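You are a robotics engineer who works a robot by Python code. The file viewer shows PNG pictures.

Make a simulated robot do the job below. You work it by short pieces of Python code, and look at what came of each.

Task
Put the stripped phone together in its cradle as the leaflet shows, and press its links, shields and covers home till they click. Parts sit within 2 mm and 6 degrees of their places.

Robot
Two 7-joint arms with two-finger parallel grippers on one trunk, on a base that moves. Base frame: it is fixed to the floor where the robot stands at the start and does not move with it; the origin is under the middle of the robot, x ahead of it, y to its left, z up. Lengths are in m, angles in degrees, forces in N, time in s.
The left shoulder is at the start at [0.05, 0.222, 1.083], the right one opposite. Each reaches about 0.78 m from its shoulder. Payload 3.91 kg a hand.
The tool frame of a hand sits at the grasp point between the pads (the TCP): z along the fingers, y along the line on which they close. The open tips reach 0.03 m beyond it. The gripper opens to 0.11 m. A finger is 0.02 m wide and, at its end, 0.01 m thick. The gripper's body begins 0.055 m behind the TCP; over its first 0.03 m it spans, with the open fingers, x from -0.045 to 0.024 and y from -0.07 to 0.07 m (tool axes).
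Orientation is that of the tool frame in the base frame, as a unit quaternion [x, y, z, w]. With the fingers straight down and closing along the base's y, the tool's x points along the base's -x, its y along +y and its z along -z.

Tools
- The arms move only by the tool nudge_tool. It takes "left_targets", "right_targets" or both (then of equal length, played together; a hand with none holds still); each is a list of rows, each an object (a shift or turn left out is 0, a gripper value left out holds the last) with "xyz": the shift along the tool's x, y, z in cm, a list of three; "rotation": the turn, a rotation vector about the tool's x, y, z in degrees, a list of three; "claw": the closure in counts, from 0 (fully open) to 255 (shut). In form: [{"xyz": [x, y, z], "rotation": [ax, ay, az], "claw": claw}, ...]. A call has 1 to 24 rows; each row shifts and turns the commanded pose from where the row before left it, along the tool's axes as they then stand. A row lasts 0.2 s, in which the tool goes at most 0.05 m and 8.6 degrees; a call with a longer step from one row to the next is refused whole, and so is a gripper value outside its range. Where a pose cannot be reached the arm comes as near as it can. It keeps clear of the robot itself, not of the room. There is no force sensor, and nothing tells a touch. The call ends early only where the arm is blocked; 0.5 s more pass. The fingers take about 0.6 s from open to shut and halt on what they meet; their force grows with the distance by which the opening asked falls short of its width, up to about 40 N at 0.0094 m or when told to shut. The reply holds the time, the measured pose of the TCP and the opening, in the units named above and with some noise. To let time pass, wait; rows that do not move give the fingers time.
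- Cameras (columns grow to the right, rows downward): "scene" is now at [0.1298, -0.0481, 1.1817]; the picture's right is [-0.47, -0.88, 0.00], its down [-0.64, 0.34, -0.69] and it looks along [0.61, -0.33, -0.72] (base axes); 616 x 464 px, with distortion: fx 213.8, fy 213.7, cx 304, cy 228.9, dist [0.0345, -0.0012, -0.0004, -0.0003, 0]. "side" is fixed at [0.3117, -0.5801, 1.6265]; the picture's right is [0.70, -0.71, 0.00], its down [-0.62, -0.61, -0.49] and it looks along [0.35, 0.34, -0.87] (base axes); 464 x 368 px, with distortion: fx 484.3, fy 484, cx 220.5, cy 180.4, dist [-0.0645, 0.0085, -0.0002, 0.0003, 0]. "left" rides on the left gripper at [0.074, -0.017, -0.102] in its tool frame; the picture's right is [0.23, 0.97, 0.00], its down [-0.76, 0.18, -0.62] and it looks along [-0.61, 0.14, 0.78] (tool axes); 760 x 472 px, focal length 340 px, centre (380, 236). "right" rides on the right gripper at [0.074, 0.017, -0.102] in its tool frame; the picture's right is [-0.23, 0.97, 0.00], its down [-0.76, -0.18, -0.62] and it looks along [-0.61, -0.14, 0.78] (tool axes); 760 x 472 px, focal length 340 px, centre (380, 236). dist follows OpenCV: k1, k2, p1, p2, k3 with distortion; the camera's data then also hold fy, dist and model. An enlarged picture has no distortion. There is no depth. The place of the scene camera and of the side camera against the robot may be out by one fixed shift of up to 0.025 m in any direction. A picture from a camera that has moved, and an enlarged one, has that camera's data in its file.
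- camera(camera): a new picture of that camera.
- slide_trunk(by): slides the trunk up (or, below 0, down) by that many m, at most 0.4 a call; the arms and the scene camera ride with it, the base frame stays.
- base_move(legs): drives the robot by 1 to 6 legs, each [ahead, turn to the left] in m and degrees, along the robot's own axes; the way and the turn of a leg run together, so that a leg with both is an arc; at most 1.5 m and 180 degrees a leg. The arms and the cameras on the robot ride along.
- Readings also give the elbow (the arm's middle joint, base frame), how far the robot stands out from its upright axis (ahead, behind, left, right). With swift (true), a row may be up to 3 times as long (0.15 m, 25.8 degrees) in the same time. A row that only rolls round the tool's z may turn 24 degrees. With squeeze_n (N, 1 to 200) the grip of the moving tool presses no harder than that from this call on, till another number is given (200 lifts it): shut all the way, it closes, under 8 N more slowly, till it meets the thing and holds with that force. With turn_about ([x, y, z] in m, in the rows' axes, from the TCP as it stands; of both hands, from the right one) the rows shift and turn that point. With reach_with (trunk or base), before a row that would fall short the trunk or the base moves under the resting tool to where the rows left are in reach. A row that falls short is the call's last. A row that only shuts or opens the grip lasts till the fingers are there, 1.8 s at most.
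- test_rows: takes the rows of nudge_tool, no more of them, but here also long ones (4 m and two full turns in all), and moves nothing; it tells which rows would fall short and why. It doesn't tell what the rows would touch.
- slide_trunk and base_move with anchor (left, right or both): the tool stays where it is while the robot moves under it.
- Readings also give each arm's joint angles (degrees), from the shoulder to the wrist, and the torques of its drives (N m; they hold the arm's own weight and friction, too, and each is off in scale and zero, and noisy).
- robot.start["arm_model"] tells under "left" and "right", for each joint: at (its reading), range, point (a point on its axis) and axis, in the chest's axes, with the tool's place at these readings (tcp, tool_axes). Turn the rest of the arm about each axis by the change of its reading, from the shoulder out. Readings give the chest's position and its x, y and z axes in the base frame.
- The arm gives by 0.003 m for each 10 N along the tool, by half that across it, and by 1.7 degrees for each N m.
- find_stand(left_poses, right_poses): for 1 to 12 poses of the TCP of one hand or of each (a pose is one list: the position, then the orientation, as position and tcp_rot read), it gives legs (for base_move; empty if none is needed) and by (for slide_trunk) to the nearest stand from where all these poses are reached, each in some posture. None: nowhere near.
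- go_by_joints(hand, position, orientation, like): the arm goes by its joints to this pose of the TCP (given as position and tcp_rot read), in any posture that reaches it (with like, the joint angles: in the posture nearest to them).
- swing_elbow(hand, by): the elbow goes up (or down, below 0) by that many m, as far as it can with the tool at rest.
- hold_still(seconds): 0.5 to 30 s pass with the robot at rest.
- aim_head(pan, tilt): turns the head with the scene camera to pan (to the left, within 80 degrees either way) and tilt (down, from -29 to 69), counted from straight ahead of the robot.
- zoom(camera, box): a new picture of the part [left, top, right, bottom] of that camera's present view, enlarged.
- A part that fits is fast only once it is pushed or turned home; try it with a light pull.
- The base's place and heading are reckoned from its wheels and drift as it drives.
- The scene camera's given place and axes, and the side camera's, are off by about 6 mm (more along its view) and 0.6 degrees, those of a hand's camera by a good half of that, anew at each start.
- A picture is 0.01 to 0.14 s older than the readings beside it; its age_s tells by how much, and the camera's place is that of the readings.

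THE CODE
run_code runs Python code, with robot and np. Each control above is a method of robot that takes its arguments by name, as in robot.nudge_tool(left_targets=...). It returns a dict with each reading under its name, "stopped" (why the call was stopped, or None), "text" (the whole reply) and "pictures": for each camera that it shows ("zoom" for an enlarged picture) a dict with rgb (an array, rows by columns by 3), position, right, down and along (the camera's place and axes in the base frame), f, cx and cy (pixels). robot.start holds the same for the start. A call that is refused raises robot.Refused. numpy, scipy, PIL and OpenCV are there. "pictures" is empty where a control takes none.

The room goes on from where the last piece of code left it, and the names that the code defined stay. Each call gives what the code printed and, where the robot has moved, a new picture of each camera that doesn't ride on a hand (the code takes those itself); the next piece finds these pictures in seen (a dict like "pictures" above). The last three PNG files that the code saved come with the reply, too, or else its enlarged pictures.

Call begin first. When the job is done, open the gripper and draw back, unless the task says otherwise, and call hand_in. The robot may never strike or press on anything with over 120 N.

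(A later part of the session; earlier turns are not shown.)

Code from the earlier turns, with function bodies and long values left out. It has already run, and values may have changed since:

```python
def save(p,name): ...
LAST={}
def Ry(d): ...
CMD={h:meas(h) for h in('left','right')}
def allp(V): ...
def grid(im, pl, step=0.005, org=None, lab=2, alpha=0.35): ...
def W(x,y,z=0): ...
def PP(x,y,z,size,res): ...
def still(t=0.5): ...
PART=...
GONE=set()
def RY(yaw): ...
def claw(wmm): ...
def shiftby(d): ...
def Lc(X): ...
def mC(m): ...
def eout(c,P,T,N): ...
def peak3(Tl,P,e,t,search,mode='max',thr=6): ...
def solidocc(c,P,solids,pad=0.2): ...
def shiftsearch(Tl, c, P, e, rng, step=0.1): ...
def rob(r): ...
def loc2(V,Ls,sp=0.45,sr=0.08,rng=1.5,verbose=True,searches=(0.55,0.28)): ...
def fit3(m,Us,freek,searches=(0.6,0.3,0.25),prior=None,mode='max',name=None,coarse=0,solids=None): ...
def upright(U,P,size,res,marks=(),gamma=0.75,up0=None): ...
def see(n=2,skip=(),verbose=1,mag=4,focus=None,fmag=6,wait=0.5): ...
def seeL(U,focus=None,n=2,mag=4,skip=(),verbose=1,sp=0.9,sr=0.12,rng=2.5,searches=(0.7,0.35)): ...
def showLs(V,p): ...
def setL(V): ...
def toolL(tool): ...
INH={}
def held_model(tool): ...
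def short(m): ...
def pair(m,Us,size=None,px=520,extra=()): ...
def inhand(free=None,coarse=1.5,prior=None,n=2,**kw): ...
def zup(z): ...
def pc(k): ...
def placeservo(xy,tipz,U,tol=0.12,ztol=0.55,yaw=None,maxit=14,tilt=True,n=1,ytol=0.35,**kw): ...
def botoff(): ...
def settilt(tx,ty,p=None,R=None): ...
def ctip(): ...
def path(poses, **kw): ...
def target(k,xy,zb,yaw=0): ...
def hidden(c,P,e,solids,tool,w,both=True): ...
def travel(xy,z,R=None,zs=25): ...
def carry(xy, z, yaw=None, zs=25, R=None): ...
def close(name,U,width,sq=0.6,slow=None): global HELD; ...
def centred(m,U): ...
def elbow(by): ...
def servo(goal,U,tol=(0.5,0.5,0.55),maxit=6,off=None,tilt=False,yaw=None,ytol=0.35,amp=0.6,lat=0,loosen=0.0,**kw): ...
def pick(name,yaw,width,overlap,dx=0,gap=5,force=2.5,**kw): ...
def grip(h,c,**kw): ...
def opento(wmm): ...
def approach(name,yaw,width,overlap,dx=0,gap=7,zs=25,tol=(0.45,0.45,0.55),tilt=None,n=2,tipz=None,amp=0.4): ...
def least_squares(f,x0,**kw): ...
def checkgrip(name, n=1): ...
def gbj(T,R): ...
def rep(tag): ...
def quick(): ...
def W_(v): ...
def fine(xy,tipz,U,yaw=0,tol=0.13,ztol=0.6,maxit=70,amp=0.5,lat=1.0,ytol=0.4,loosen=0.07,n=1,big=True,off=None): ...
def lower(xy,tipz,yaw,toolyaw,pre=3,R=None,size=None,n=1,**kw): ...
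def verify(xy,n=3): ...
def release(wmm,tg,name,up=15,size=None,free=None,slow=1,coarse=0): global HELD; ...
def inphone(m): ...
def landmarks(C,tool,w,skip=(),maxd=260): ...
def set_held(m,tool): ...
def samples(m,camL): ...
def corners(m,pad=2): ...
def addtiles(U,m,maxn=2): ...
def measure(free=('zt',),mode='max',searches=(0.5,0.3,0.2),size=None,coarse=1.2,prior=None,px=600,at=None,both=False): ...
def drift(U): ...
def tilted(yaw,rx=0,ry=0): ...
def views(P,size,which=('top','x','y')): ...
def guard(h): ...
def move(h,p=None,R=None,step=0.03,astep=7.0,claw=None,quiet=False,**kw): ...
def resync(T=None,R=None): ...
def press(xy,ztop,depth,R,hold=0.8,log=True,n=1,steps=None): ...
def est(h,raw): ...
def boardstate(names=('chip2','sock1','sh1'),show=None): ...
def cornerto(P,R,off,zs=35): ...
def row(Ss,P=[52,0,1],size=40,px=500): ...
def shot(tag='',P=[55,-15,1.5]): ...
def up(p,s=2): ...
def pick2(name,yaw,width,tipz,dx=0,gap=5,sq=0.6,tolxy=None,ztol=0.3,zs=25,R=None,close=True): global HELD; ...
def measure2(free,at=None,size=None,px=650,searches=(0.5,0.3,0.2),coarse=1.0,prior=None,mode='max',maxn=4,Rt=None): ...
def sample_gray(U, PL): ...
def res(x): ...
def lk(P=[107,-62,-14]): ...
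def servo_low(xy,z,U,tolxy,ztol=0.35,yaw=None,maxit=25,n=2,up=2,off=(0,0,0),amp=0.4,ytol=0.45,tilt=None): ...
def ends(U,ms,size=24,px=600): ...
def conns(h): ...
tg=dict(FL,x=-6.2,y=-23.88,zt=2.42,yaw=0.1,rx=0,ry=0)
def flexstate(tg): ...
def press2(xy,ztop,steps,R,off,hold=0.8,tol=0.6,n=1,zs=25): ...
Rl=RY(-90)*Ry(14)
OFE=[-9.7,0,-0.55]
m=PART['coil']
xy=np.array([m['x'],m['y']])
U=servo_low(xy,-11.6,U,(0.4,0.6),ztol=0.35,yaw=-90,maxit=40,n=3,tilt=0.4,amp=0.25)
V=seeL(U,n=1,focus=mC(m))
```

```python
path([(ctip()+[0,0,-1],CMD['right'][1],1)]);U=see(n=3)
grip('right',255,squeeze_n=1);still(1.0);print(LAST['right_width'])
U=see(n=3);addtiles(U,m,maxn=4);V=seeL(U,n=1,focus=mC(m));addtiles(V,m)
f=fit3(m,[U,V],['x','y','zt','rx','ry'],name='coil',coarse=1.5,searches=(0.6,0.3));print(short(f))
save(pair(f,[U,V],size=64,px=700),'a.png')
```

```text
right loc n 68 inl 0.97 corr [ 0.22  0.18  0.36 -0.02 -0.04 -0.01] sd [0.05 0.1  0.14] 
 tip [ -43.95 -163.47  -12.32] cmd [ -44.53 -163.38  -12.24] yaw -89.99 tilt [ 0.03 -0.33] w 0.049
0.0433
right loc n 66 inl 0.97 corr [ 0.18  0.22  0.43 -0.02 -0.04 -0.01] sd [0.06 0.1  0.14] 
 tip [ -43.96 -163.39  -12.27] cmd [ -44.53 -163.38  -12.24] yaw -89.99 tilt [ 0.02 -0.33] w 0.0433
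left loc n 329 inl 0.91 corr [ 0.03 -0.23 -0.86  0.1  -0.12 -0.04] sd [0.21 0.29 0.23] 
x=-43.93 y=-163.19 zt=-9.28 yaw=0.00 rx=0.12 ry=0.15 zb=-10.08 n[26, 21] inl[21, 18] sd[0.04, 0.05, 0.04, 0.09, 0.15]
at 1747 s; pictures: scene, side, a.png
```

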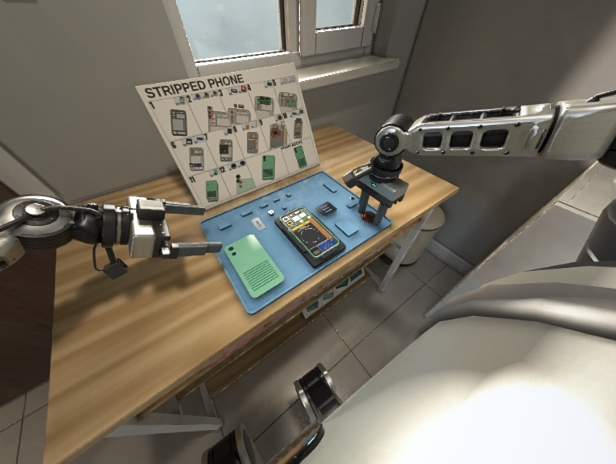

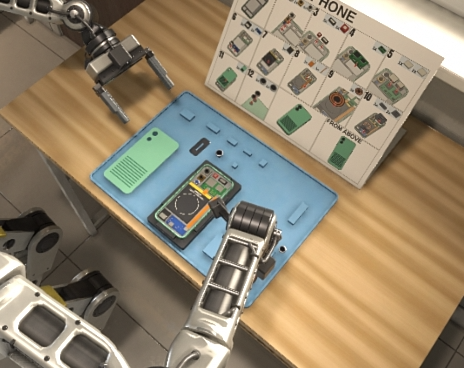

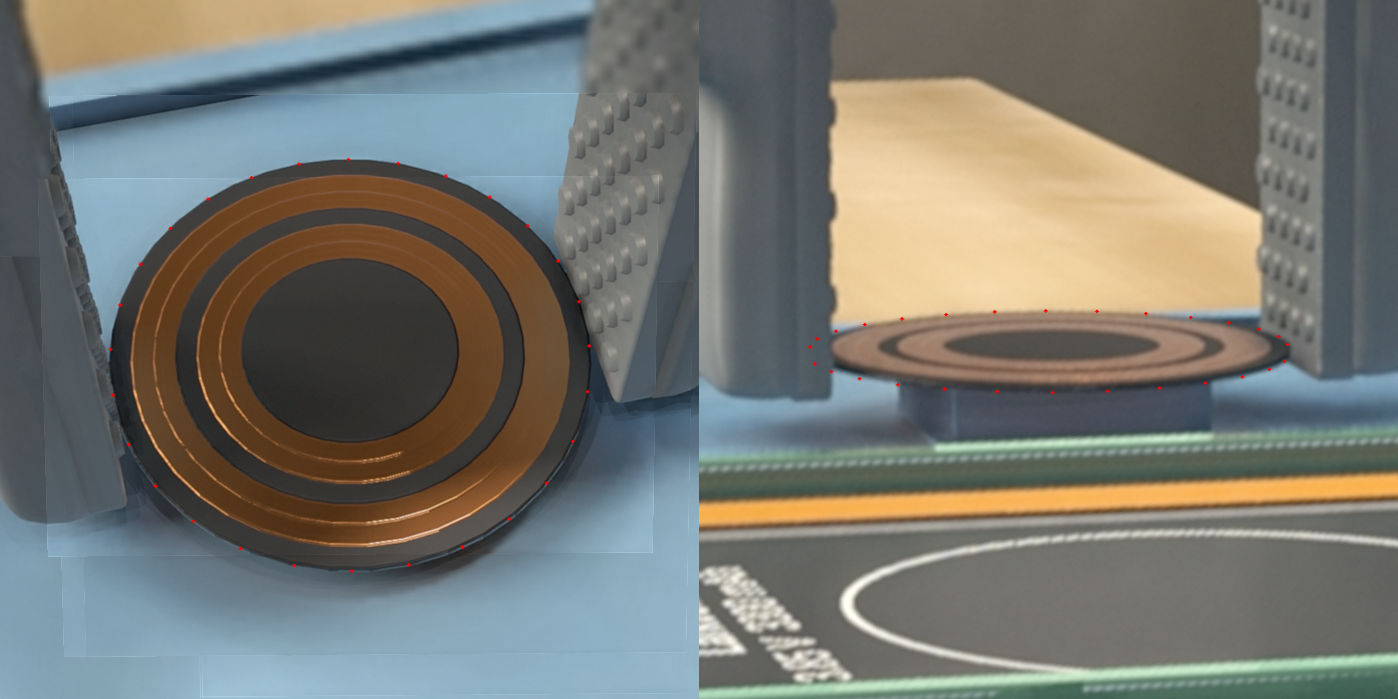

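```python
HELD='coil';set_held(f,U['tool']);print(INH['off'])
path([(ctip()+[0,0,3],CMD['right'][1],4)])
def chk(free=('x','y','zt','rx','ry'),size=None,coarse=0,searches=(0.8,0.3)):
    U=see(n=2,verbose=0);h=held_model(U['tool']);addtiles(U,h,maxn=4);V=seeL(U,n=1,focus=mC(h),verbose=0);addtiles(V,h)
    f=fit3(h,[U,V],list(free),name=HELD,searches=searches,coarse=coarse);print('pred',short(h).split(' n[')[0]);print('fit ',short(f),'w',LAST['right_width'],'above nominal tip %.2f'%(f['zt']-f['t']-U['tip'][2]));save(pair(f,[U,V],size=size,px=700),'a.png');return U,V,f
U,V,f=chk();still(2);U,V,f=chk(size=64)
```

```text
[ 0.186   0.0294 -2.5832]
pred x=-43.91 y=-163.15 zt=-6.45 yaw=0.01 rx=0.11 ry=0.15 zb=-7.25
fit  x=-43.93 y=-163.26 zt=-6.59 yaw=0.01 rx=0.07 ry=0.14 zb=-7.39 n[26, 18] inl[25, 16] sd[0.04, 0.05, 0.04, 0.1, 0.16] w 0.0433 above nominal tip 2.04
pred x=-43.91 y=-163.12 zt=-6.57 yaw=0.02 rx=0.12 ry=0.16 zb=-7.38
fit  x=-43.94 y=-163.19 zt=-6.66 yaw=0.02 rx=0.10 ry=0.08 zb=-7.46 n[26, 19] inl[24, 17] sd[0.04, 0.05, 0.04, 0.1, 0.16] w 0.0433 above nominal tip 2.10
at 1751 s; pictures: scene, side, a.png
```

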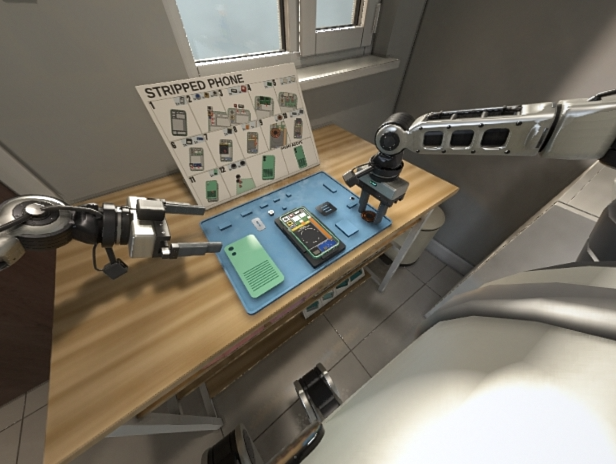

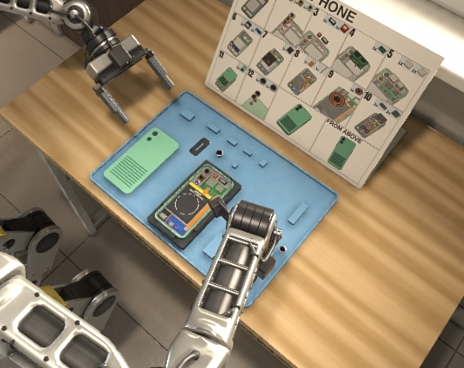

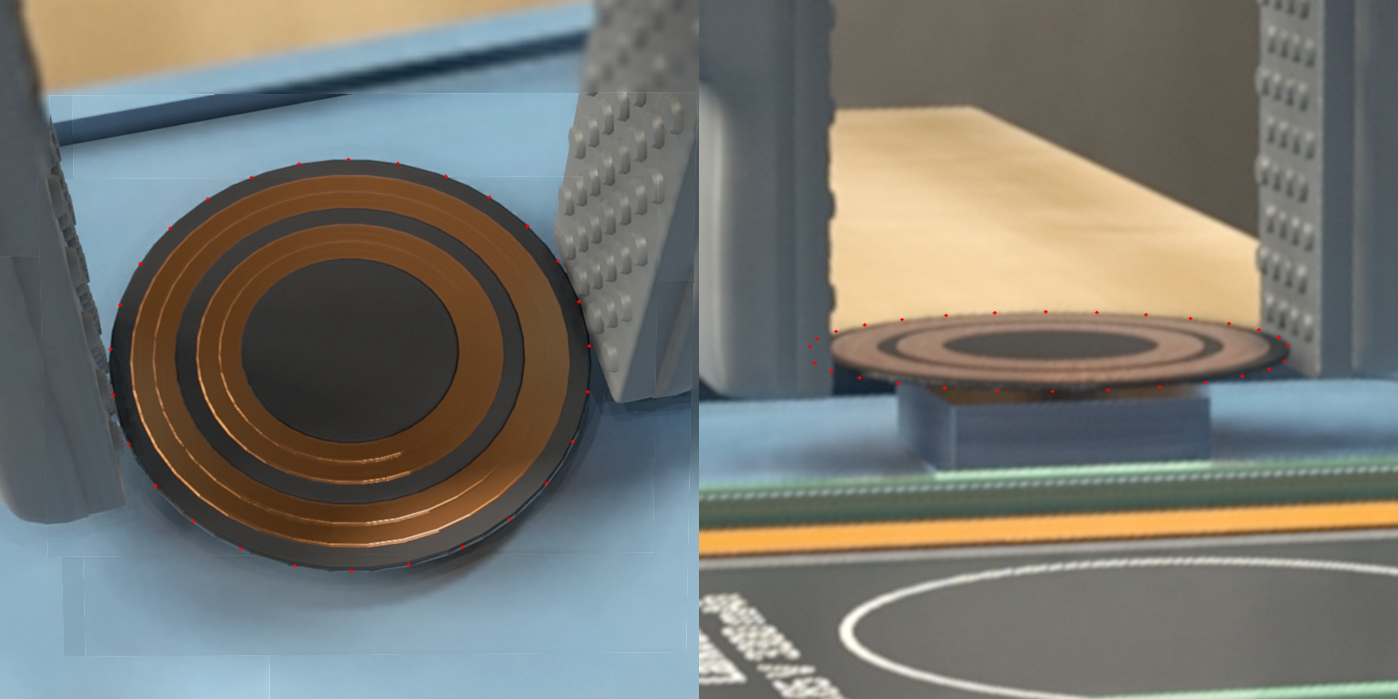

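```python
set_held(f,U['tool'])
xy=np.array([-12.06,10.4]);carry(xy,14,-90,zs=20)
U,V,f=chk(size=64);set_held(f,U['tool'])
U=placeservo(xy,5.3,U,tol=0.6,ztol=0.7,yaw=None,n=2,maxit=3)
U=fine(xy,2.25,U,yaw=None,n=2,tol=0.2,ztol=0.4,amp=0.3,lat=0.7)
U,V,f=chk(size=64)
```

```text
pred x=-12.70 y=8.46 zt=15.80 yaw=-0.09 rx=0.68 ry=0.23 zb=15.00
fit  x=-12.69 y=8.49 zt=15.91 yaw=-0.09 rx=1.04 ry=0.21 zb=15.11 n[24, 22] inl[17, 19] sd[0.05, 0.06, 0.04, 0.1, 0.14] w 0.0433 above nominal tip 2.21
  servo 2 ok err [-0.15  0.06 -0.44] yawerr 0.00 tip [-11.93  10.2    5.74] tilt [-0.1  0.3] n 241 inl 0.93 sd [0.03 0.03 0.04] 
  fine 11 ok err [ 0.16 -0.16  0.39] yawerr 0.00 tip [-12.23  10.4    1.86] tilt [ 0.1 -0.2] n 236 inl 0.92 sd [0.02 0.03 0.04] 
pred x=-12.26 y=10.58 zt=4.87 yaw=0.02 rx=0.62 ry=-0.05 zb=4.06
fit  x=-12.17 y=10.81 zt=4.96 yaw=0.02 rx=0.38 ry=-0.23 zb=4.16 n[25, 23] inl[19, 21] sd[0.04, 0.05, 0.03, 0.09, 0.13] w 0.0436 above nominal tip 2.30
at 1773 s; pictures: scene, side, a.png
```

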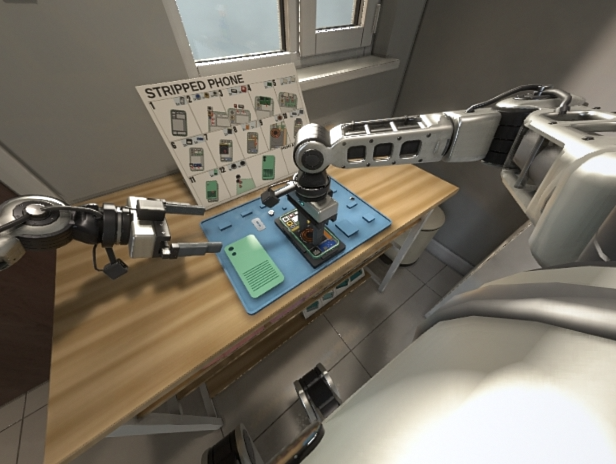

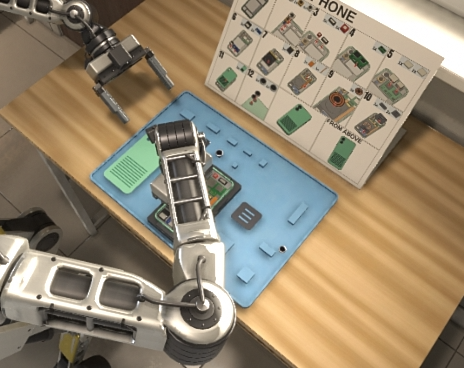

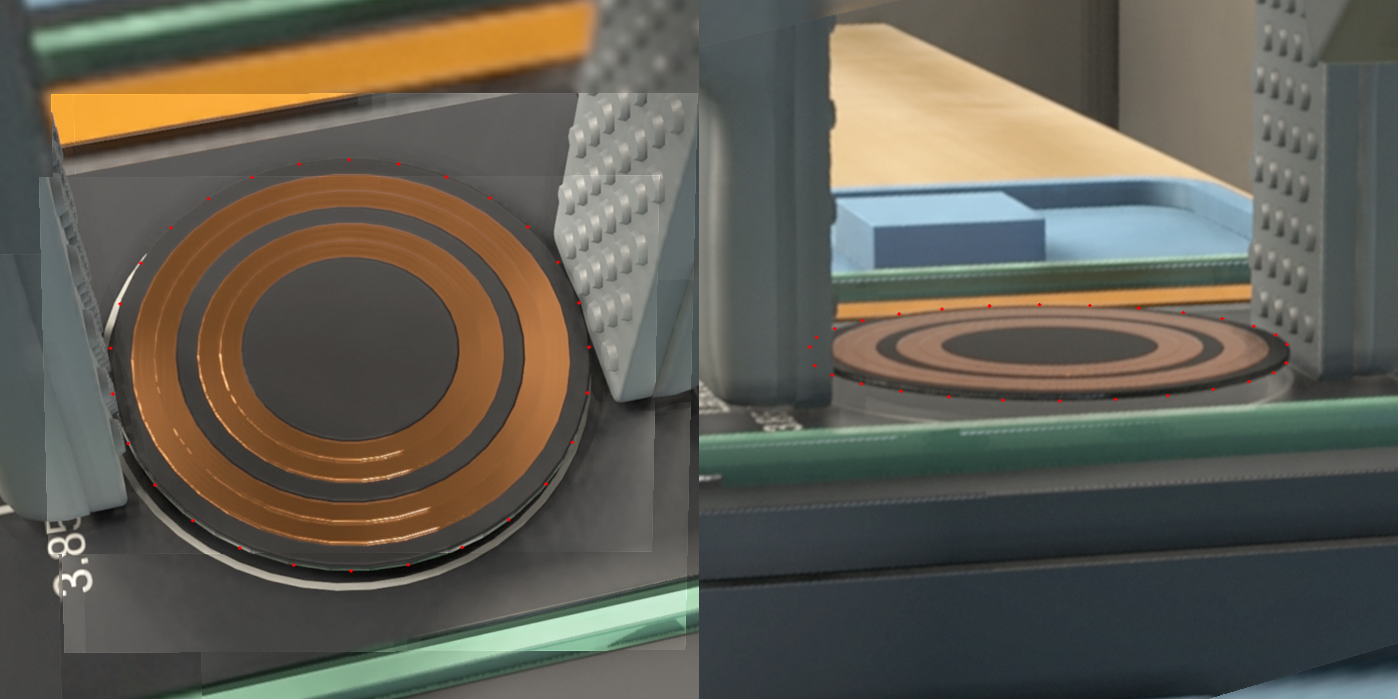

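```python
tg=dict(PART['coil'],x=-12.2,y=10.6,zt=3.0,rx=0,ry=0);tg.pop('q',None)
grip('right',claw(47.5),squeeze_n=1);still(1.0);print(LAST['right_width']);shiftby([0,0,22]);HELD=None;PART['coil']=tg;GONE.add('coil')
opento(110)
Us=views([-12.2,10.6,3],(48,48),which=('top',))
f=fit3(tg,Us,['x','y','zt'],name='coil',searches=(0.5,0.3));print(short(f))
p=PP(-12.1,10.4,2.6,[60,60],0.08);save(grid(p.warp(allp(Us[0])),p,0.005,W(0,0),1,0.12),'a.png')
```

```text
0.0468
right loc n 302 inl 0.92 corr [ 0.33  0.01  0.13 -0.02  0.08  0.1 ] sd [0.04 0.04 0.03] 
 tip [ 9.27 -1.27 34.38] cmd [ 9.8 -1.4 35. ] yaw 0.24 tilt [-23.42   0.01] w 0.11
left loc n 340 inl 0.91 corr [-0.04 -0.13 -0.96  0.09 -0.12  0.09] sd [0.31 0.34 0.24] 
x=-12.69 y=10.75 zt=2.94 yaw=0.00 rx=0.00 ry=0.00 zb=2.14 n[28, 20] inl[26, 15] sd[0.03, 0.04, 0.04]
at 1781 s; pictures: scene, side, a.png
```

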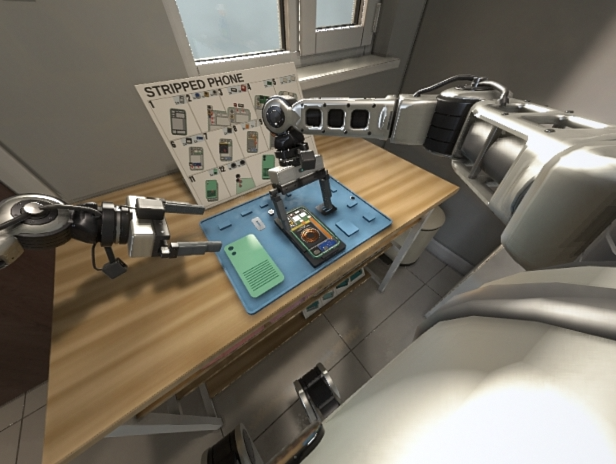

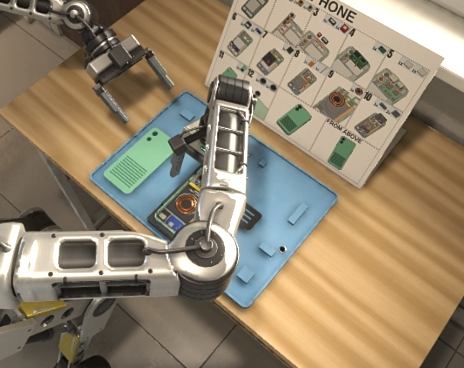

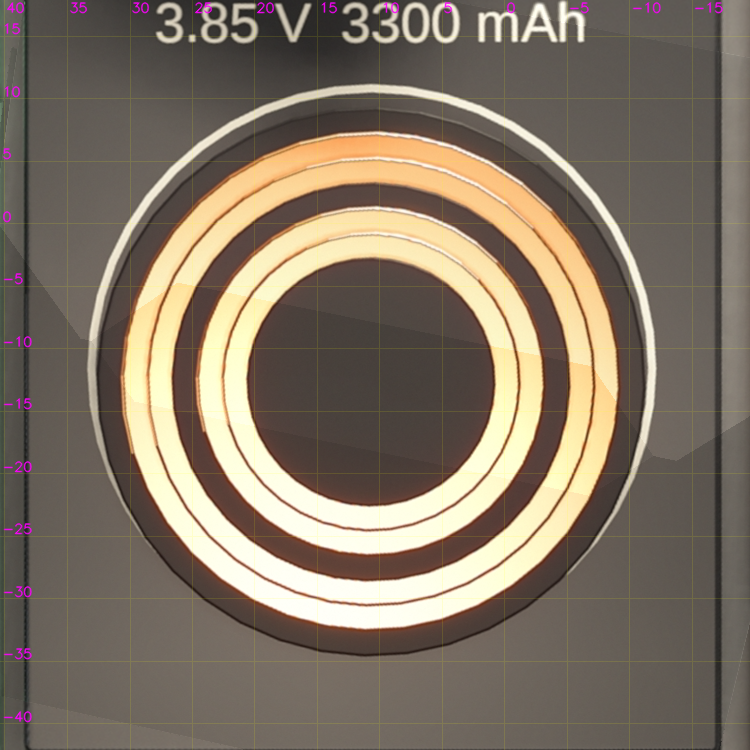

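```python
PART['coil'].update(x=f['x'],y=f['y'],zt=3.0);GONE.add('bat')
grip('right',255,squeeze_n=10)
travel((-13,10.5),9,RY(-90));U=see(n=2,verbose=0)
U=servo([-13,10.5,4.2],U,tol=(1,1,0.5),n=2,maxit=4)
for i in range(4):
    z0=U['tip'][2];tq=np.array(LAST['right_joint torques']);path([(ctip()+[0,0,-1],CMD['right'][1],1)]);U=see(n=2,verbose=0);print(U['tip'].round(2),(np.array(LAST['right_joint torques'])-tq).round(1)[:4])
    if U['tip'][2]<2.6 and abs(U['tip'][2]-z0)<0.5: break
p0=U['tip'].copy()
path([(ctip()+[1,-0.3,0],CMD['right'][1],2)]);U=see(n=2,verbose=0);print('moved',(U['tip']-p0).round(2))
path([(ctip()+[0,0,3],CMD['right'][1],2),(ctip()+[0,0,20],CMD['right'][1],2)]);opento(110)
Us=views([-12.2,10.6,3],(48,48),which=('top',))
f=fit3(dict(tg,x=-12.2),Us,['x','y','zt'],name='coil',coarse=1.2,searches=(0.4,0.3));print(short(f))
p=PP(-12.1,10.4,2.6,[60,60],0.08);save(grid(p.warp(allp(Us[0])),p,0.005,W(0,0),1,0.12),'a.png')
```

```text
servo 2 ok err [0.46 0.57 0.14] yawerr 0.00 tip [-13.46   9.93   4.06] tilt [-0.1  0.2] n 248 inl 0.96 sd [0.02 0.03 0.04] 
[-13.47   9.94   3.03] [-0.  -0.1 -0.1  0.1]
[-13.46   9.96   3.07] [ 0.1  0.3  0.1 -0. ]
[-12.92   9.9    2.66] [-1.1 -0.4 -1.   0.2]
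[-12.92   9.91   2.58] [-0.4 -0.2 -0.3 -0.4]
moved [ 0.15 -0.05 -0.01]
right loc n 269 inl 0.94 corr [ 0.3  -0.27 -0.38 -0.03  0.01 -0.01] sd [0.04 0.04 0.03] 
 tip [10.05 -1.42 34.23] cmd [ 9.8 -1.4 35. ] yaw 0.10 tilt [-23.16   0.12] w 0.1099
left loc n 323 inl 0.91 corr [ 0.   -0.25 -1.03  0.09 -0.11  0.07] sd [0.31 0.34 0.24] 
x=-11.80 y=10.47 zt=3.10 yaw=0.00 rx=0.00 ry=0.00 zb=2.30 n[28, 23] inl[15, 20] sd[0.04, 0.05, 0.04]
at 1804 s; pictures: scene, side, a.png
```

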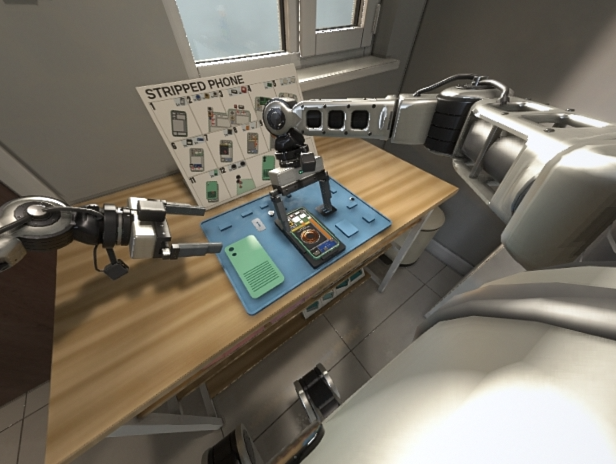

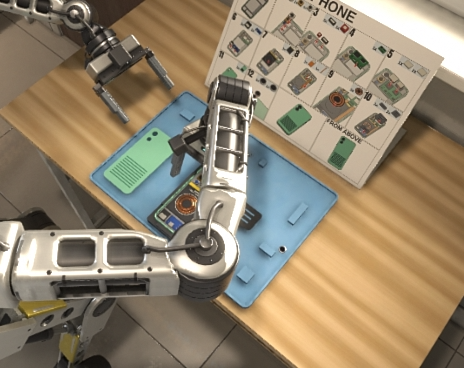

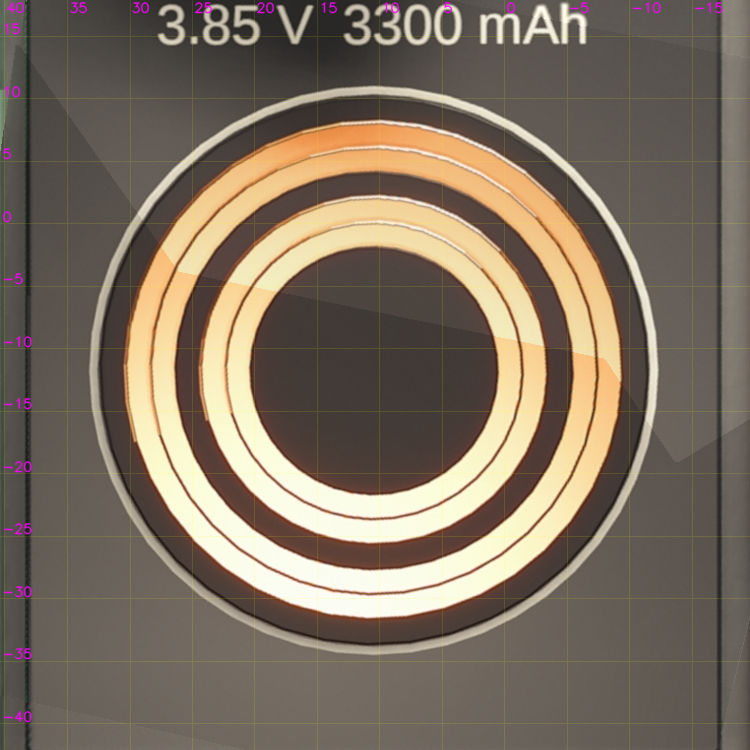

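```python
PART['coil'].update(x=-11.8,y=10.47,zt=3.05)
img0=p.warp(allp(Us[0]))
def drag(xy,ztop,d,R=None,zlow=None):
    if LAST['right_width']>0.002: grip('right',255,squeeze_n=10)
    travel(xy,ztop+6,RY(-90) if R is None else R);U=see(n=2,verbose=0)
    U=servo([*xy,ztop+1.0],U,tol=(1,1,0.5),n=2,maxit=4)
    for i in range(5):
        z0=U['tip'][2];tq=np.array(LAST['right_joint torques']);path([(ctip()+[0,0,-1],CMD['right'][1],1)]);U=see(n=2,verbose=0);print('  ',U['tip'].round(2),(np.array(LAST['right_joint torques'])-tq).round(1)[:4])
        if U['tip'][2]<ztop-0.25 and abs(U['tip'][2]-z0)<0.7: break
    p0=U['tip'].copy()
    path([(ctip()+[*d,0],CMD['right'][1],2)]);U=see(n=2,verbose=0);print('  moved',(U['tip']-p0).round(2))
    path([(ctip()+[0,0,3],CMD['right'][1],3),(ctip()+[0,0,20],CMD['right'][1],2)])
drag((-11.8,10.5),3.05,(0,1.3));opento(110)
Us=views([-12.2,10.6,3],(48,48),which=('top',))
f=fit3(PART['coil'],Us,['x','y','zt'],name='coil',coarse=1.5,searches=(0.4,0.3));print(short(f))
save(np.hstack([img0,p.warp(allp(Us[0]))]),'a.png')
```

```text
servo 1 ok err [ 0.28  0.46 -0.05] yawerr 0.00 tip [-12.08  10.04   4.1 ] tilt [0.1 0.1] n 249 inl 0.96 sd [0.02 0.03 0.04] 
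   [-12.08   9.98   3.08] [-0.4 -0.7 -0.   0.1]
   [-12.06  10.06   3.12] [ 0.   0.4  0.1 -0.1]
   [-11.7    9.85   2.68] [-0.3 -0.  -0.5 -0.6]
  moved [-0.03 -0.02 -0.04]
right loc n 266 inl 0.92 corr [ 0.46 -0.12  0.   -0.03  0.08  0.14] sd [0.04 0.04 0.03] 
 tip [10.54 -1.5  34.36] cmd [ 9.8 -1.4 35. ] yaw 0.36 tilt [-23.42  -0.05] w 0.1098
left loc n 322 inl 0.91 corr [ 0.13 -0.13 -1.    0.08 -0.12  0.05] sd [0.31 0.34 0.24] 
x=-11.64 y=10.33 zt=3.09 yaw=0.00 rx=0.00 ry=0.00 zb=2.29 n[28, 23] inl[16, 19] sd[0.04, 0.05, 0.04]
at 1826 s; pictures: scene, side, a.png
```

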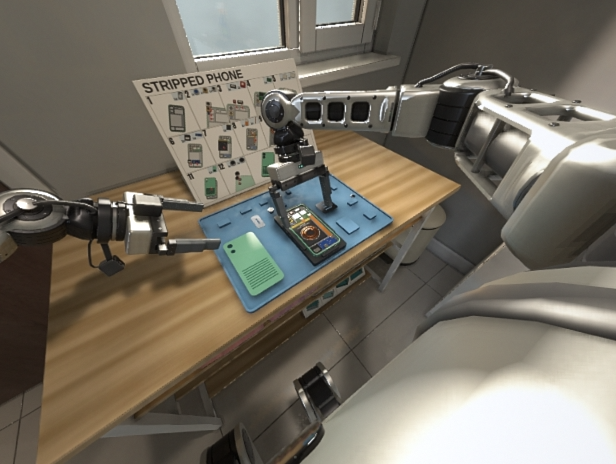

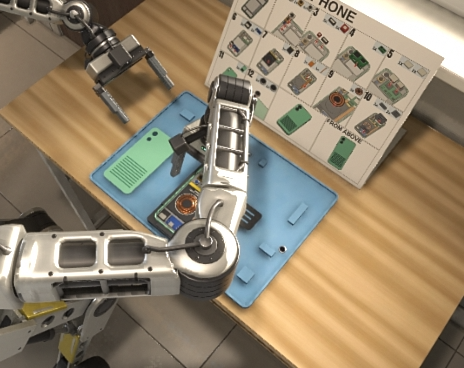

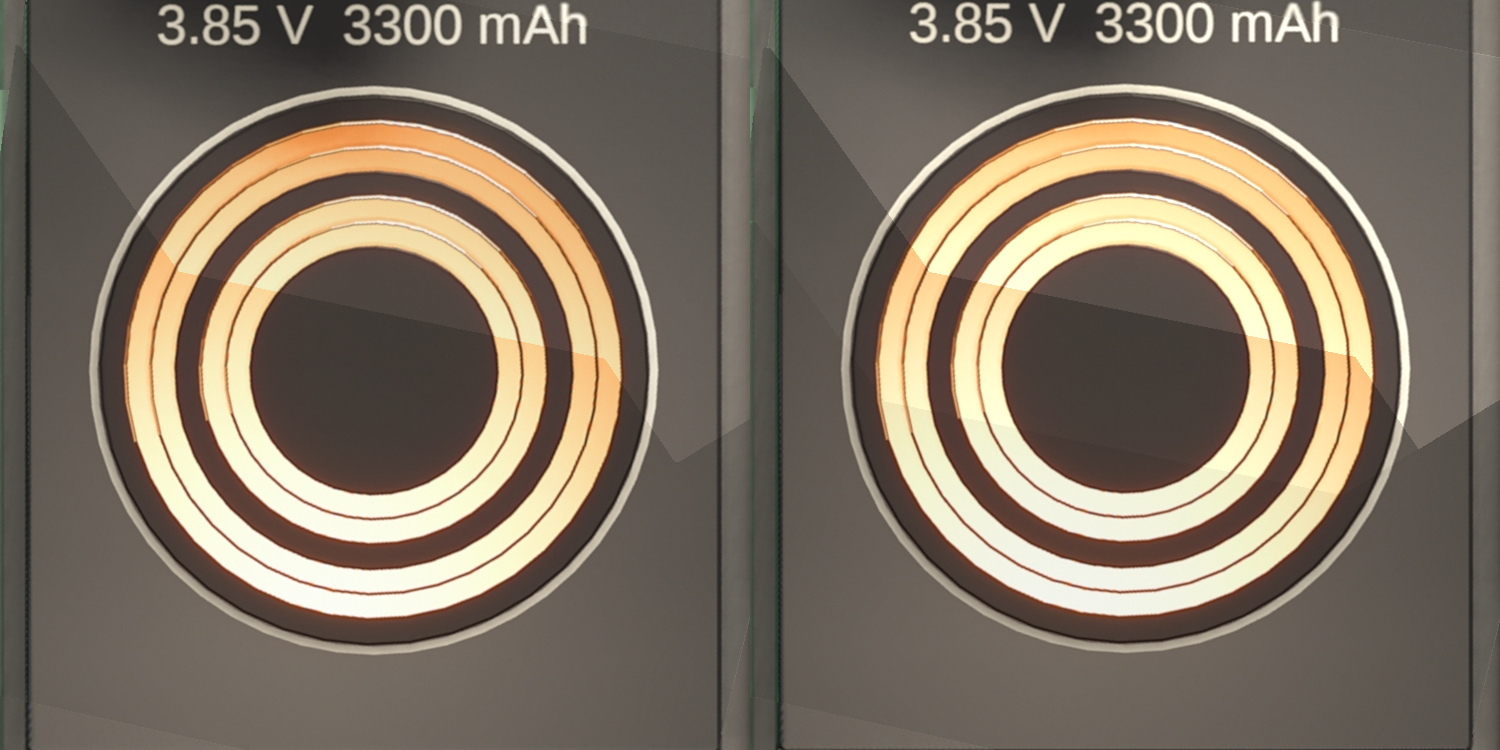

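```python
img0=p.warp(allp(Us[0]))
drag((-11.8,9.5),3.05,(0,3.0));opento(110)
Us=views([-12.2,10.6,3],(48,48),which=('top',))
f=fit3(PART['coil'],Us,['x','y','zt'],name='coil',coarse=3.5,searches=(0.4,0.3));print(short(f))
save(np.hstack([img0,p.warp(allp(Us[0]))]),'a.png')
```

```text
servo 1 ok err [ 0.31  0.39 -0.44] yawerr 0.00 tip [-12.11   9.11   4.49] tilt [-0.   0.2] n 247 inl 0.95 sd [0.02 0.03 0.04] 
   [-12.11   9.13   3.48] [-0.3 -0.1  0.  -0.1]
   [-12.11   9.15   2.73] [ 0.  -0.1 -0.2  0.1]
   [-12.02   9.06   2.37] [-0.6 -0.1 -0.4 -0.2]
  moved [0.05 1.48 0.3 ]
right loc n 271 inl 0.93 corr [-0.09 -0.68  0.17 -0.08  0.07  0.02] sd [0.04 0.04 0.03] 
 tip [ 9.92 -1.99 35.1 ] cmd [ 9.8 -1.4 35. ] yaw 0.15 tilt [-23.33  -0.13] w 0.1098
left loc n 323 inl 0.91 corr [-0.01 -0.18 -0.99  0.08 -0.12  0.06] sd [0.31 0.34 0.24] 
x=-11.67 y=10.74 zt=3.08 yaw=0.00 rx=0.00 ry=0.00 zb=2.28 n[28, 21] inl[15, 18] sd[0.04, 0.05, 0.04]
at 1849 s; pictures: scene, side, a.png
```

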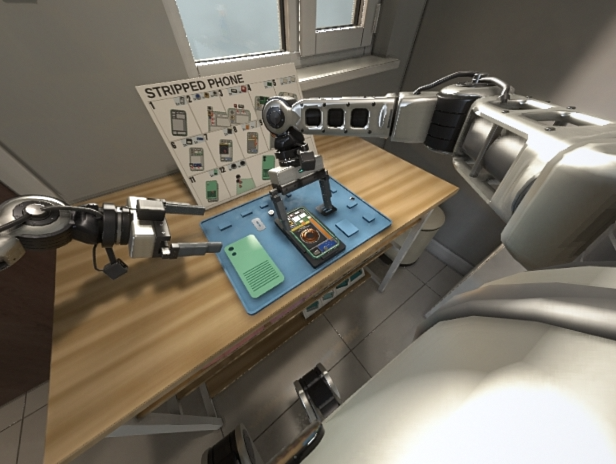

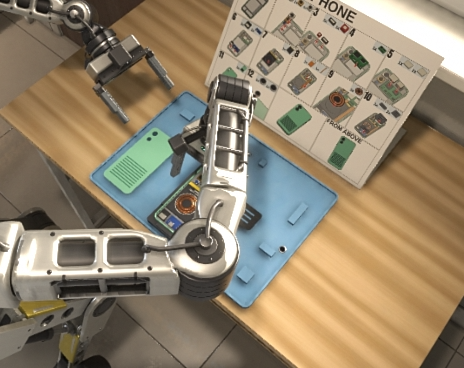

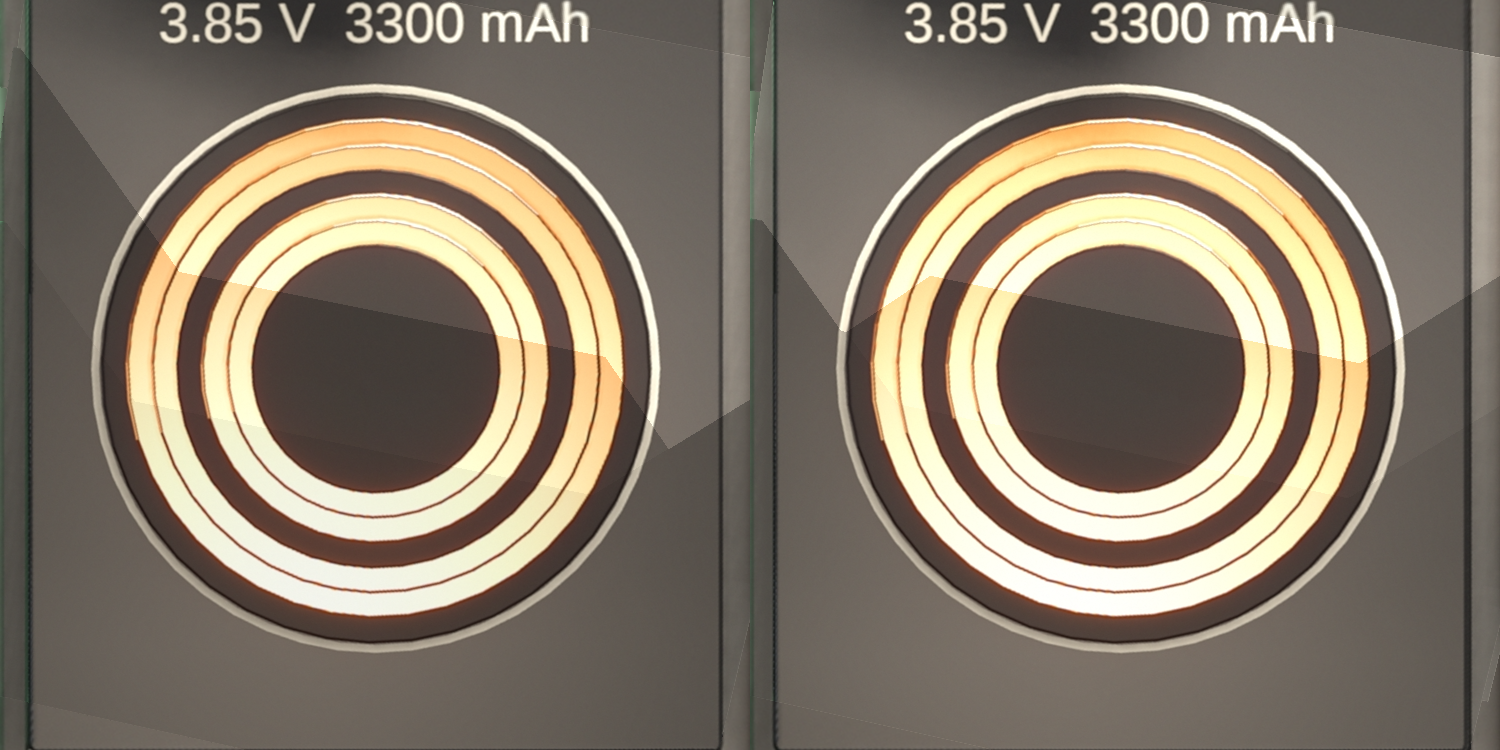

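```python
def circle(Us,c0=(-11.8,10.5)):
    obs=[]
    for u in Us:
        c=Lc(u['B']['position'])
        for a in np.radians(np.arange(0,360,7.5)):
            if u['c']=='left' and np.sin(a)>0.3: continue
            rr=np.linspace(21.3,24,55);PL=np.c_[c0[0]+rr*np.cos(a),c0[1]+rr*np.sin(a),np.full(55,2.2)];g=sample_gray(u,PL)
            if g is None: continue
            d=np.diff(g);i=d.argmin()
            if d[i]>-4: continue
            w=np.clip(-d[max(i-4,0):i+5],0,None);Q=(PL[1:]+PL[:-1])[max(i-4,0):i+5]/2;obs.append((c,(Q*w[:,None]).sum(0)/w.sum()))
    C=np.array([o[0] for o in obs]);X=np.array([o[1] for o in obs])
    def res(x):
        d=X-C;s=(x[2]-C[:,2])/d[:,2];P=C+d*s[:,None];return np.linalg.norm(P-x[:3],axis=1)-x[3]
    s=least_squares(res,[*c0,2.2,22.7],loss='cauchy',f_scale=0.08);return s.x.round(2),len(obs),np.median(np.abs(res(s.x))).round(3)
GONE.add('coil')
def batstate():
    opento(110);Us=views([-12.2,10.6,3],(48,48),which=('top','y'));print('circle',circle(Us));return Us
Ua=batstate()
U=press2([21,26],2.22,[0,1,2,3,4.5],RY(-90),[0,0,-0.55])
Ub=batstate();save(np.hstack([p.warp(allp(Ua[0])),p.warp(allp(Ub[0]))]),'a.png')
```

```text
right loc n 269 inl 0.94 corr [-0.14 -0.62  0.13 -0.09  0.07 -0.01] sd [0.04 0.04 0.03] 
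 tip [ 9.84 -1.94 35.06] cmd [ 9.8 -1.4 35. ] yaw 0.12 tilt [-23.33  -0.12] w 0.1098
right loc n 259 inl 0.95 corr [ 0.3  -0.32 -0.09 -0.09  0.04  0.01] sd [0.04 0.04 0.03] 
 tip [-12.01   3.87  34.44] cmd [-12.2   5.6  35. ] yaw -89.92 tilt [-0.1  -0.12] w 0.1098
left loc n 323 inl 0.89 corr [ 0.01 -0.4  -1.17  0.05 -0.12  0.04] sd [0.31 0.34 0.24] 
circle (array([-11.66,  10.71,   2.2 ,  22.8 ]), 107, np.float64(0.011))
  servo 3 ok err [0.04 0.06 0.16] yawerr 0.00 tip [20.95 25.94  3.11] tilt [-0.2  0.1] n 251 inl 0.90 sd [0.03 0.03 0.04] 
  over 0.0 contact pt [20.93 25.8   2.49] F~0.9 dtq [ 0.1 -0.6  0.1  0.1] inl 0.85
  over 1.0 contact pt [20.99 25.92  2.24] F~3.4 dtq [-0.3 -0.3 -0.5  0.1] inl 0.90
  over 2.0 contact pt [21.01 25.89  2.18] F~6.5 dtq [-1.3 -0.6 -1.1 -0.2] inl 0.90
  over 3.0 contact pt [21.01 25.92  2.23] F~10.0 dtq [-1.4 -0.4 -1.2 -0.2] inl 0.87
  over 4.5 contact pt [21.01 25.87  2.13] F~14.7 dtq [-2.  -0.6 -1.6 -0.3] inl 0.86
right loc n 259 inl 0.92 corr [ 0.34 -0.07  0.78 -0.06  0.03  0.07] sd [0.04 0.04 0.04] 
 tip [ 9.4  -2.16 34.83] cmd [ 9.8 -1.4 35. ] yaw 0.15 tilt [-23.48  -0.02] w 0.1096
right loc n 265 inl 0.97 corr [-0.45 -0.42  0.52 -0.06  0.08 -0.05] sd [0.04 0.04 0.03] 
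 tip [-12.7    4.51  35.09] cmd [-12.2   5.6  35. ] yaw -89.86 tilt [-0.    0.05] w 0.1096
left loc n 322 inl 0.89 corr [ 0.08 -0.42 -1.19  0.05 -0.12  0.02] sd [0.3  0.34 0.24] 
circle (array([-11.66,  10.69,   2.11,  22.82]), 107, np.float64(0.01))
at 1881 s; pictures: scene, side, a.png
```

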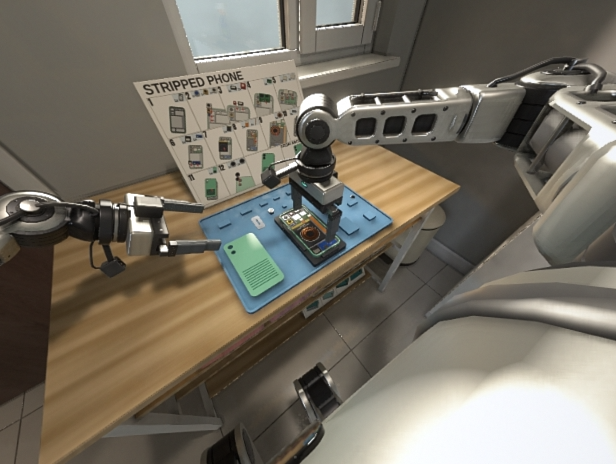

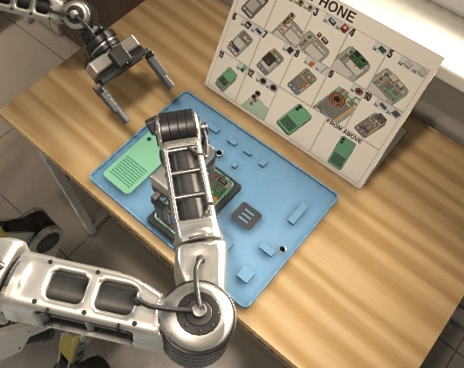

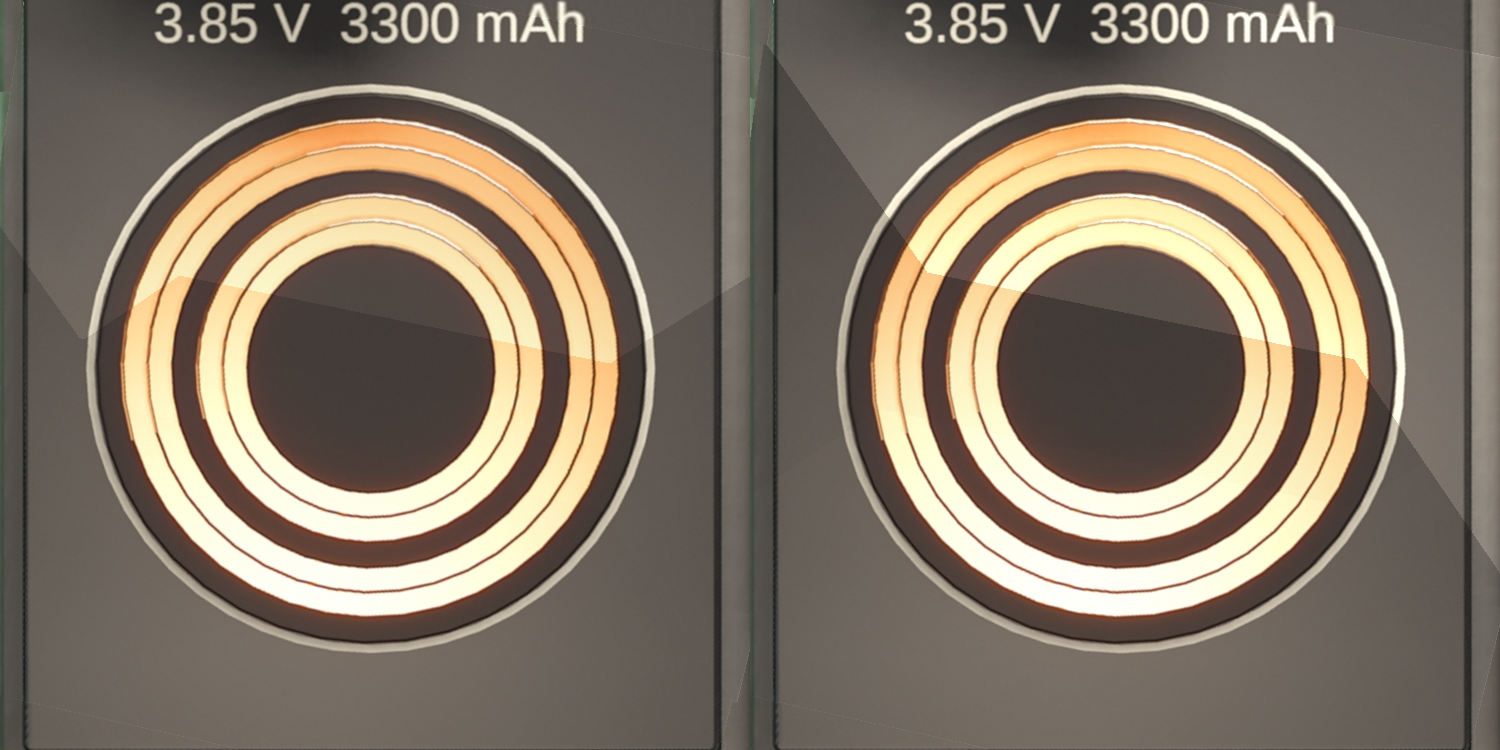

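```python
PART['bat'].update(x=-5.6,y=10.7);PART['coil'].update(x=-11.66,y=10.7,zt=3.1)
def camstate():
    opento(110);Us=views([60,28.4,2.5],(50,20),which=('top',));out={}
    for k in ('cam1','gold','blue','red','ear'):
        addtiles(Us[0],PART[k],maxn=1);g=fit3(dict(PART[k],t=0.6),Us[:1],['x','y']+([] if k=='blue' else ['yaw']),name=k,searches=(0.6,0.3,0.2));print(' ',k,short(g));out[k]=g
    return Us,out
Ua,ca=camstate()
U=press2([65,26.5],4.15,[0,1,2,3.3],RY(-90),[0,0,-0.55])
Ub,cb=camstate();p2=PP(58,22,2.5,[48,42],0.06);save(np.hstack([p2.warp(allp(Ua[0])),p2.warp(allp(Ub[0]))]),'a.png')
```

```text
right loc n 219 inl 0.99 corr [-0.15 -0.53  0.02 -0.05  0.01 -0.01] sd [0.04 0.05 0.1 ] 
 tip [81.64 15.76 34.75] cmd [82.  16.4 35. ] yaw 0.13 tilt [-23.4   -0.01] w 0.1096
left loc n 285 inl 0.83 corr [ 0.06 -0.85 -1.44  0.02 -0.07  0.04] sd [0.41 0.35 0.25] 
  cam1 x=67.91 y=28.81 zt=2.61 yaw=-0.21 rx=0.00 ry=0.00 zb=2.01 n[24] inl[18] sd[0.05, 0.04, 0.45]
  gold x=50.18 y=28.34 zt=2.40 yaw=0.01 rx=0.00 ry=0.00 zb=1.80 n[19] inl[11] sd[0.05, 0.06, 0.6]
  blue x=37.49 y=28.47 zt=1.90 yaw=0.00 rx=0.00 ry=0.00 zb=1.30 n[28] inl[20] sd[0.05, 0.05]
  red x=72.09 y=9.31 zt=2.24 yaw=1.39 rx=0.00 ry=0.00 zb=1.64 n[16] inl[13] sd[0.06, 0.06, 0.97]
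  ear x=71.64 y=-9.33 zt=2.22 yaw=-0.05 rx=0.00 ry=0.00 zb=1.62 n[24] inl[18] sd[0.04, 0.04, 0.39]
  servo 1 ok err [-0.46  0.35 -0.29] yawerr 0.00 tip [65.46 26.15  5.49] tilt [-0.  0.] n 200 inl 0.91 sd [0.04 0.06 0.11] 
  over 0.0 contact pt [64.82 26.67  4.63] F~1.6 dtq [-0.7  0.3 -0.6 -0.1] inl 0.93
  over 1.0 contact pt [64.82 26.62  4.51] F~4.5 dtq [-1.7 -0.5 -1.4 -0.3] inl 0.94
  over 2.0 contact pt [64.86 26.63  4.47] F~7.7 dtq [-1.7 -0.2 -1.3 -0.2] inl 0.93
  over 3.3 contact pt [64.93 26.69  4.51] F~12.2 dtq [-2.2 -0.5 -1.9 -0.4] inl 0.93
right loc n 222 inl 0.98 corr [-0.3   0.16  0.77  0.    0.05  0.12] sd [0.04 0.05 0.1 ] 
 tip [81.96 16.31 35.4 ] cmd [82.  16.4 35. ] yaw 0.36 tilt [-23.43  -0.04] w 0.1098
left loc n 279 inl 0.84 corr [-0.05 -0.75 -1.36  0.03 -0.07  0.05] sd [0.41 0.35 0.25] 
  cam1 x=67.82 y=28.65 zt=2.61 yaw=0.20 rx=0.00 ry=0.00 zb=2.01 n[24] inl[23] sd[0.04, 0.04, 0.4]
  gold x=50.21 y=28.34 zt=2.40 yaw=-0.00 rx=0.00 ry=0.00 zb=1.80 n[19] inl[11] sd[0.05, 0.06, 0.6]
  blue x=37.55 y=28.51 zt=1.90 yaw=0.00 rx=0.00 ry=0.00 zb=1.30 n[28] inl[23] sd[0.05, 0.05]
  red x=72.09 y=9.31 zt=2.24 yaw=1.34 rx=0.00 ry=0.00 zb=1.64 n[16] inl[14] sd[0.06, 0.05, 0.97]
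  ear x=71.64 y=-9.33 zt=2.22 yaw=-0.05 rx=0.00 ry=0.00 zb=1.62 n[24] inl[18] sd[0.04, 0.04, 0.39]
at 1909 s; pictures: scene, side, a.png
```

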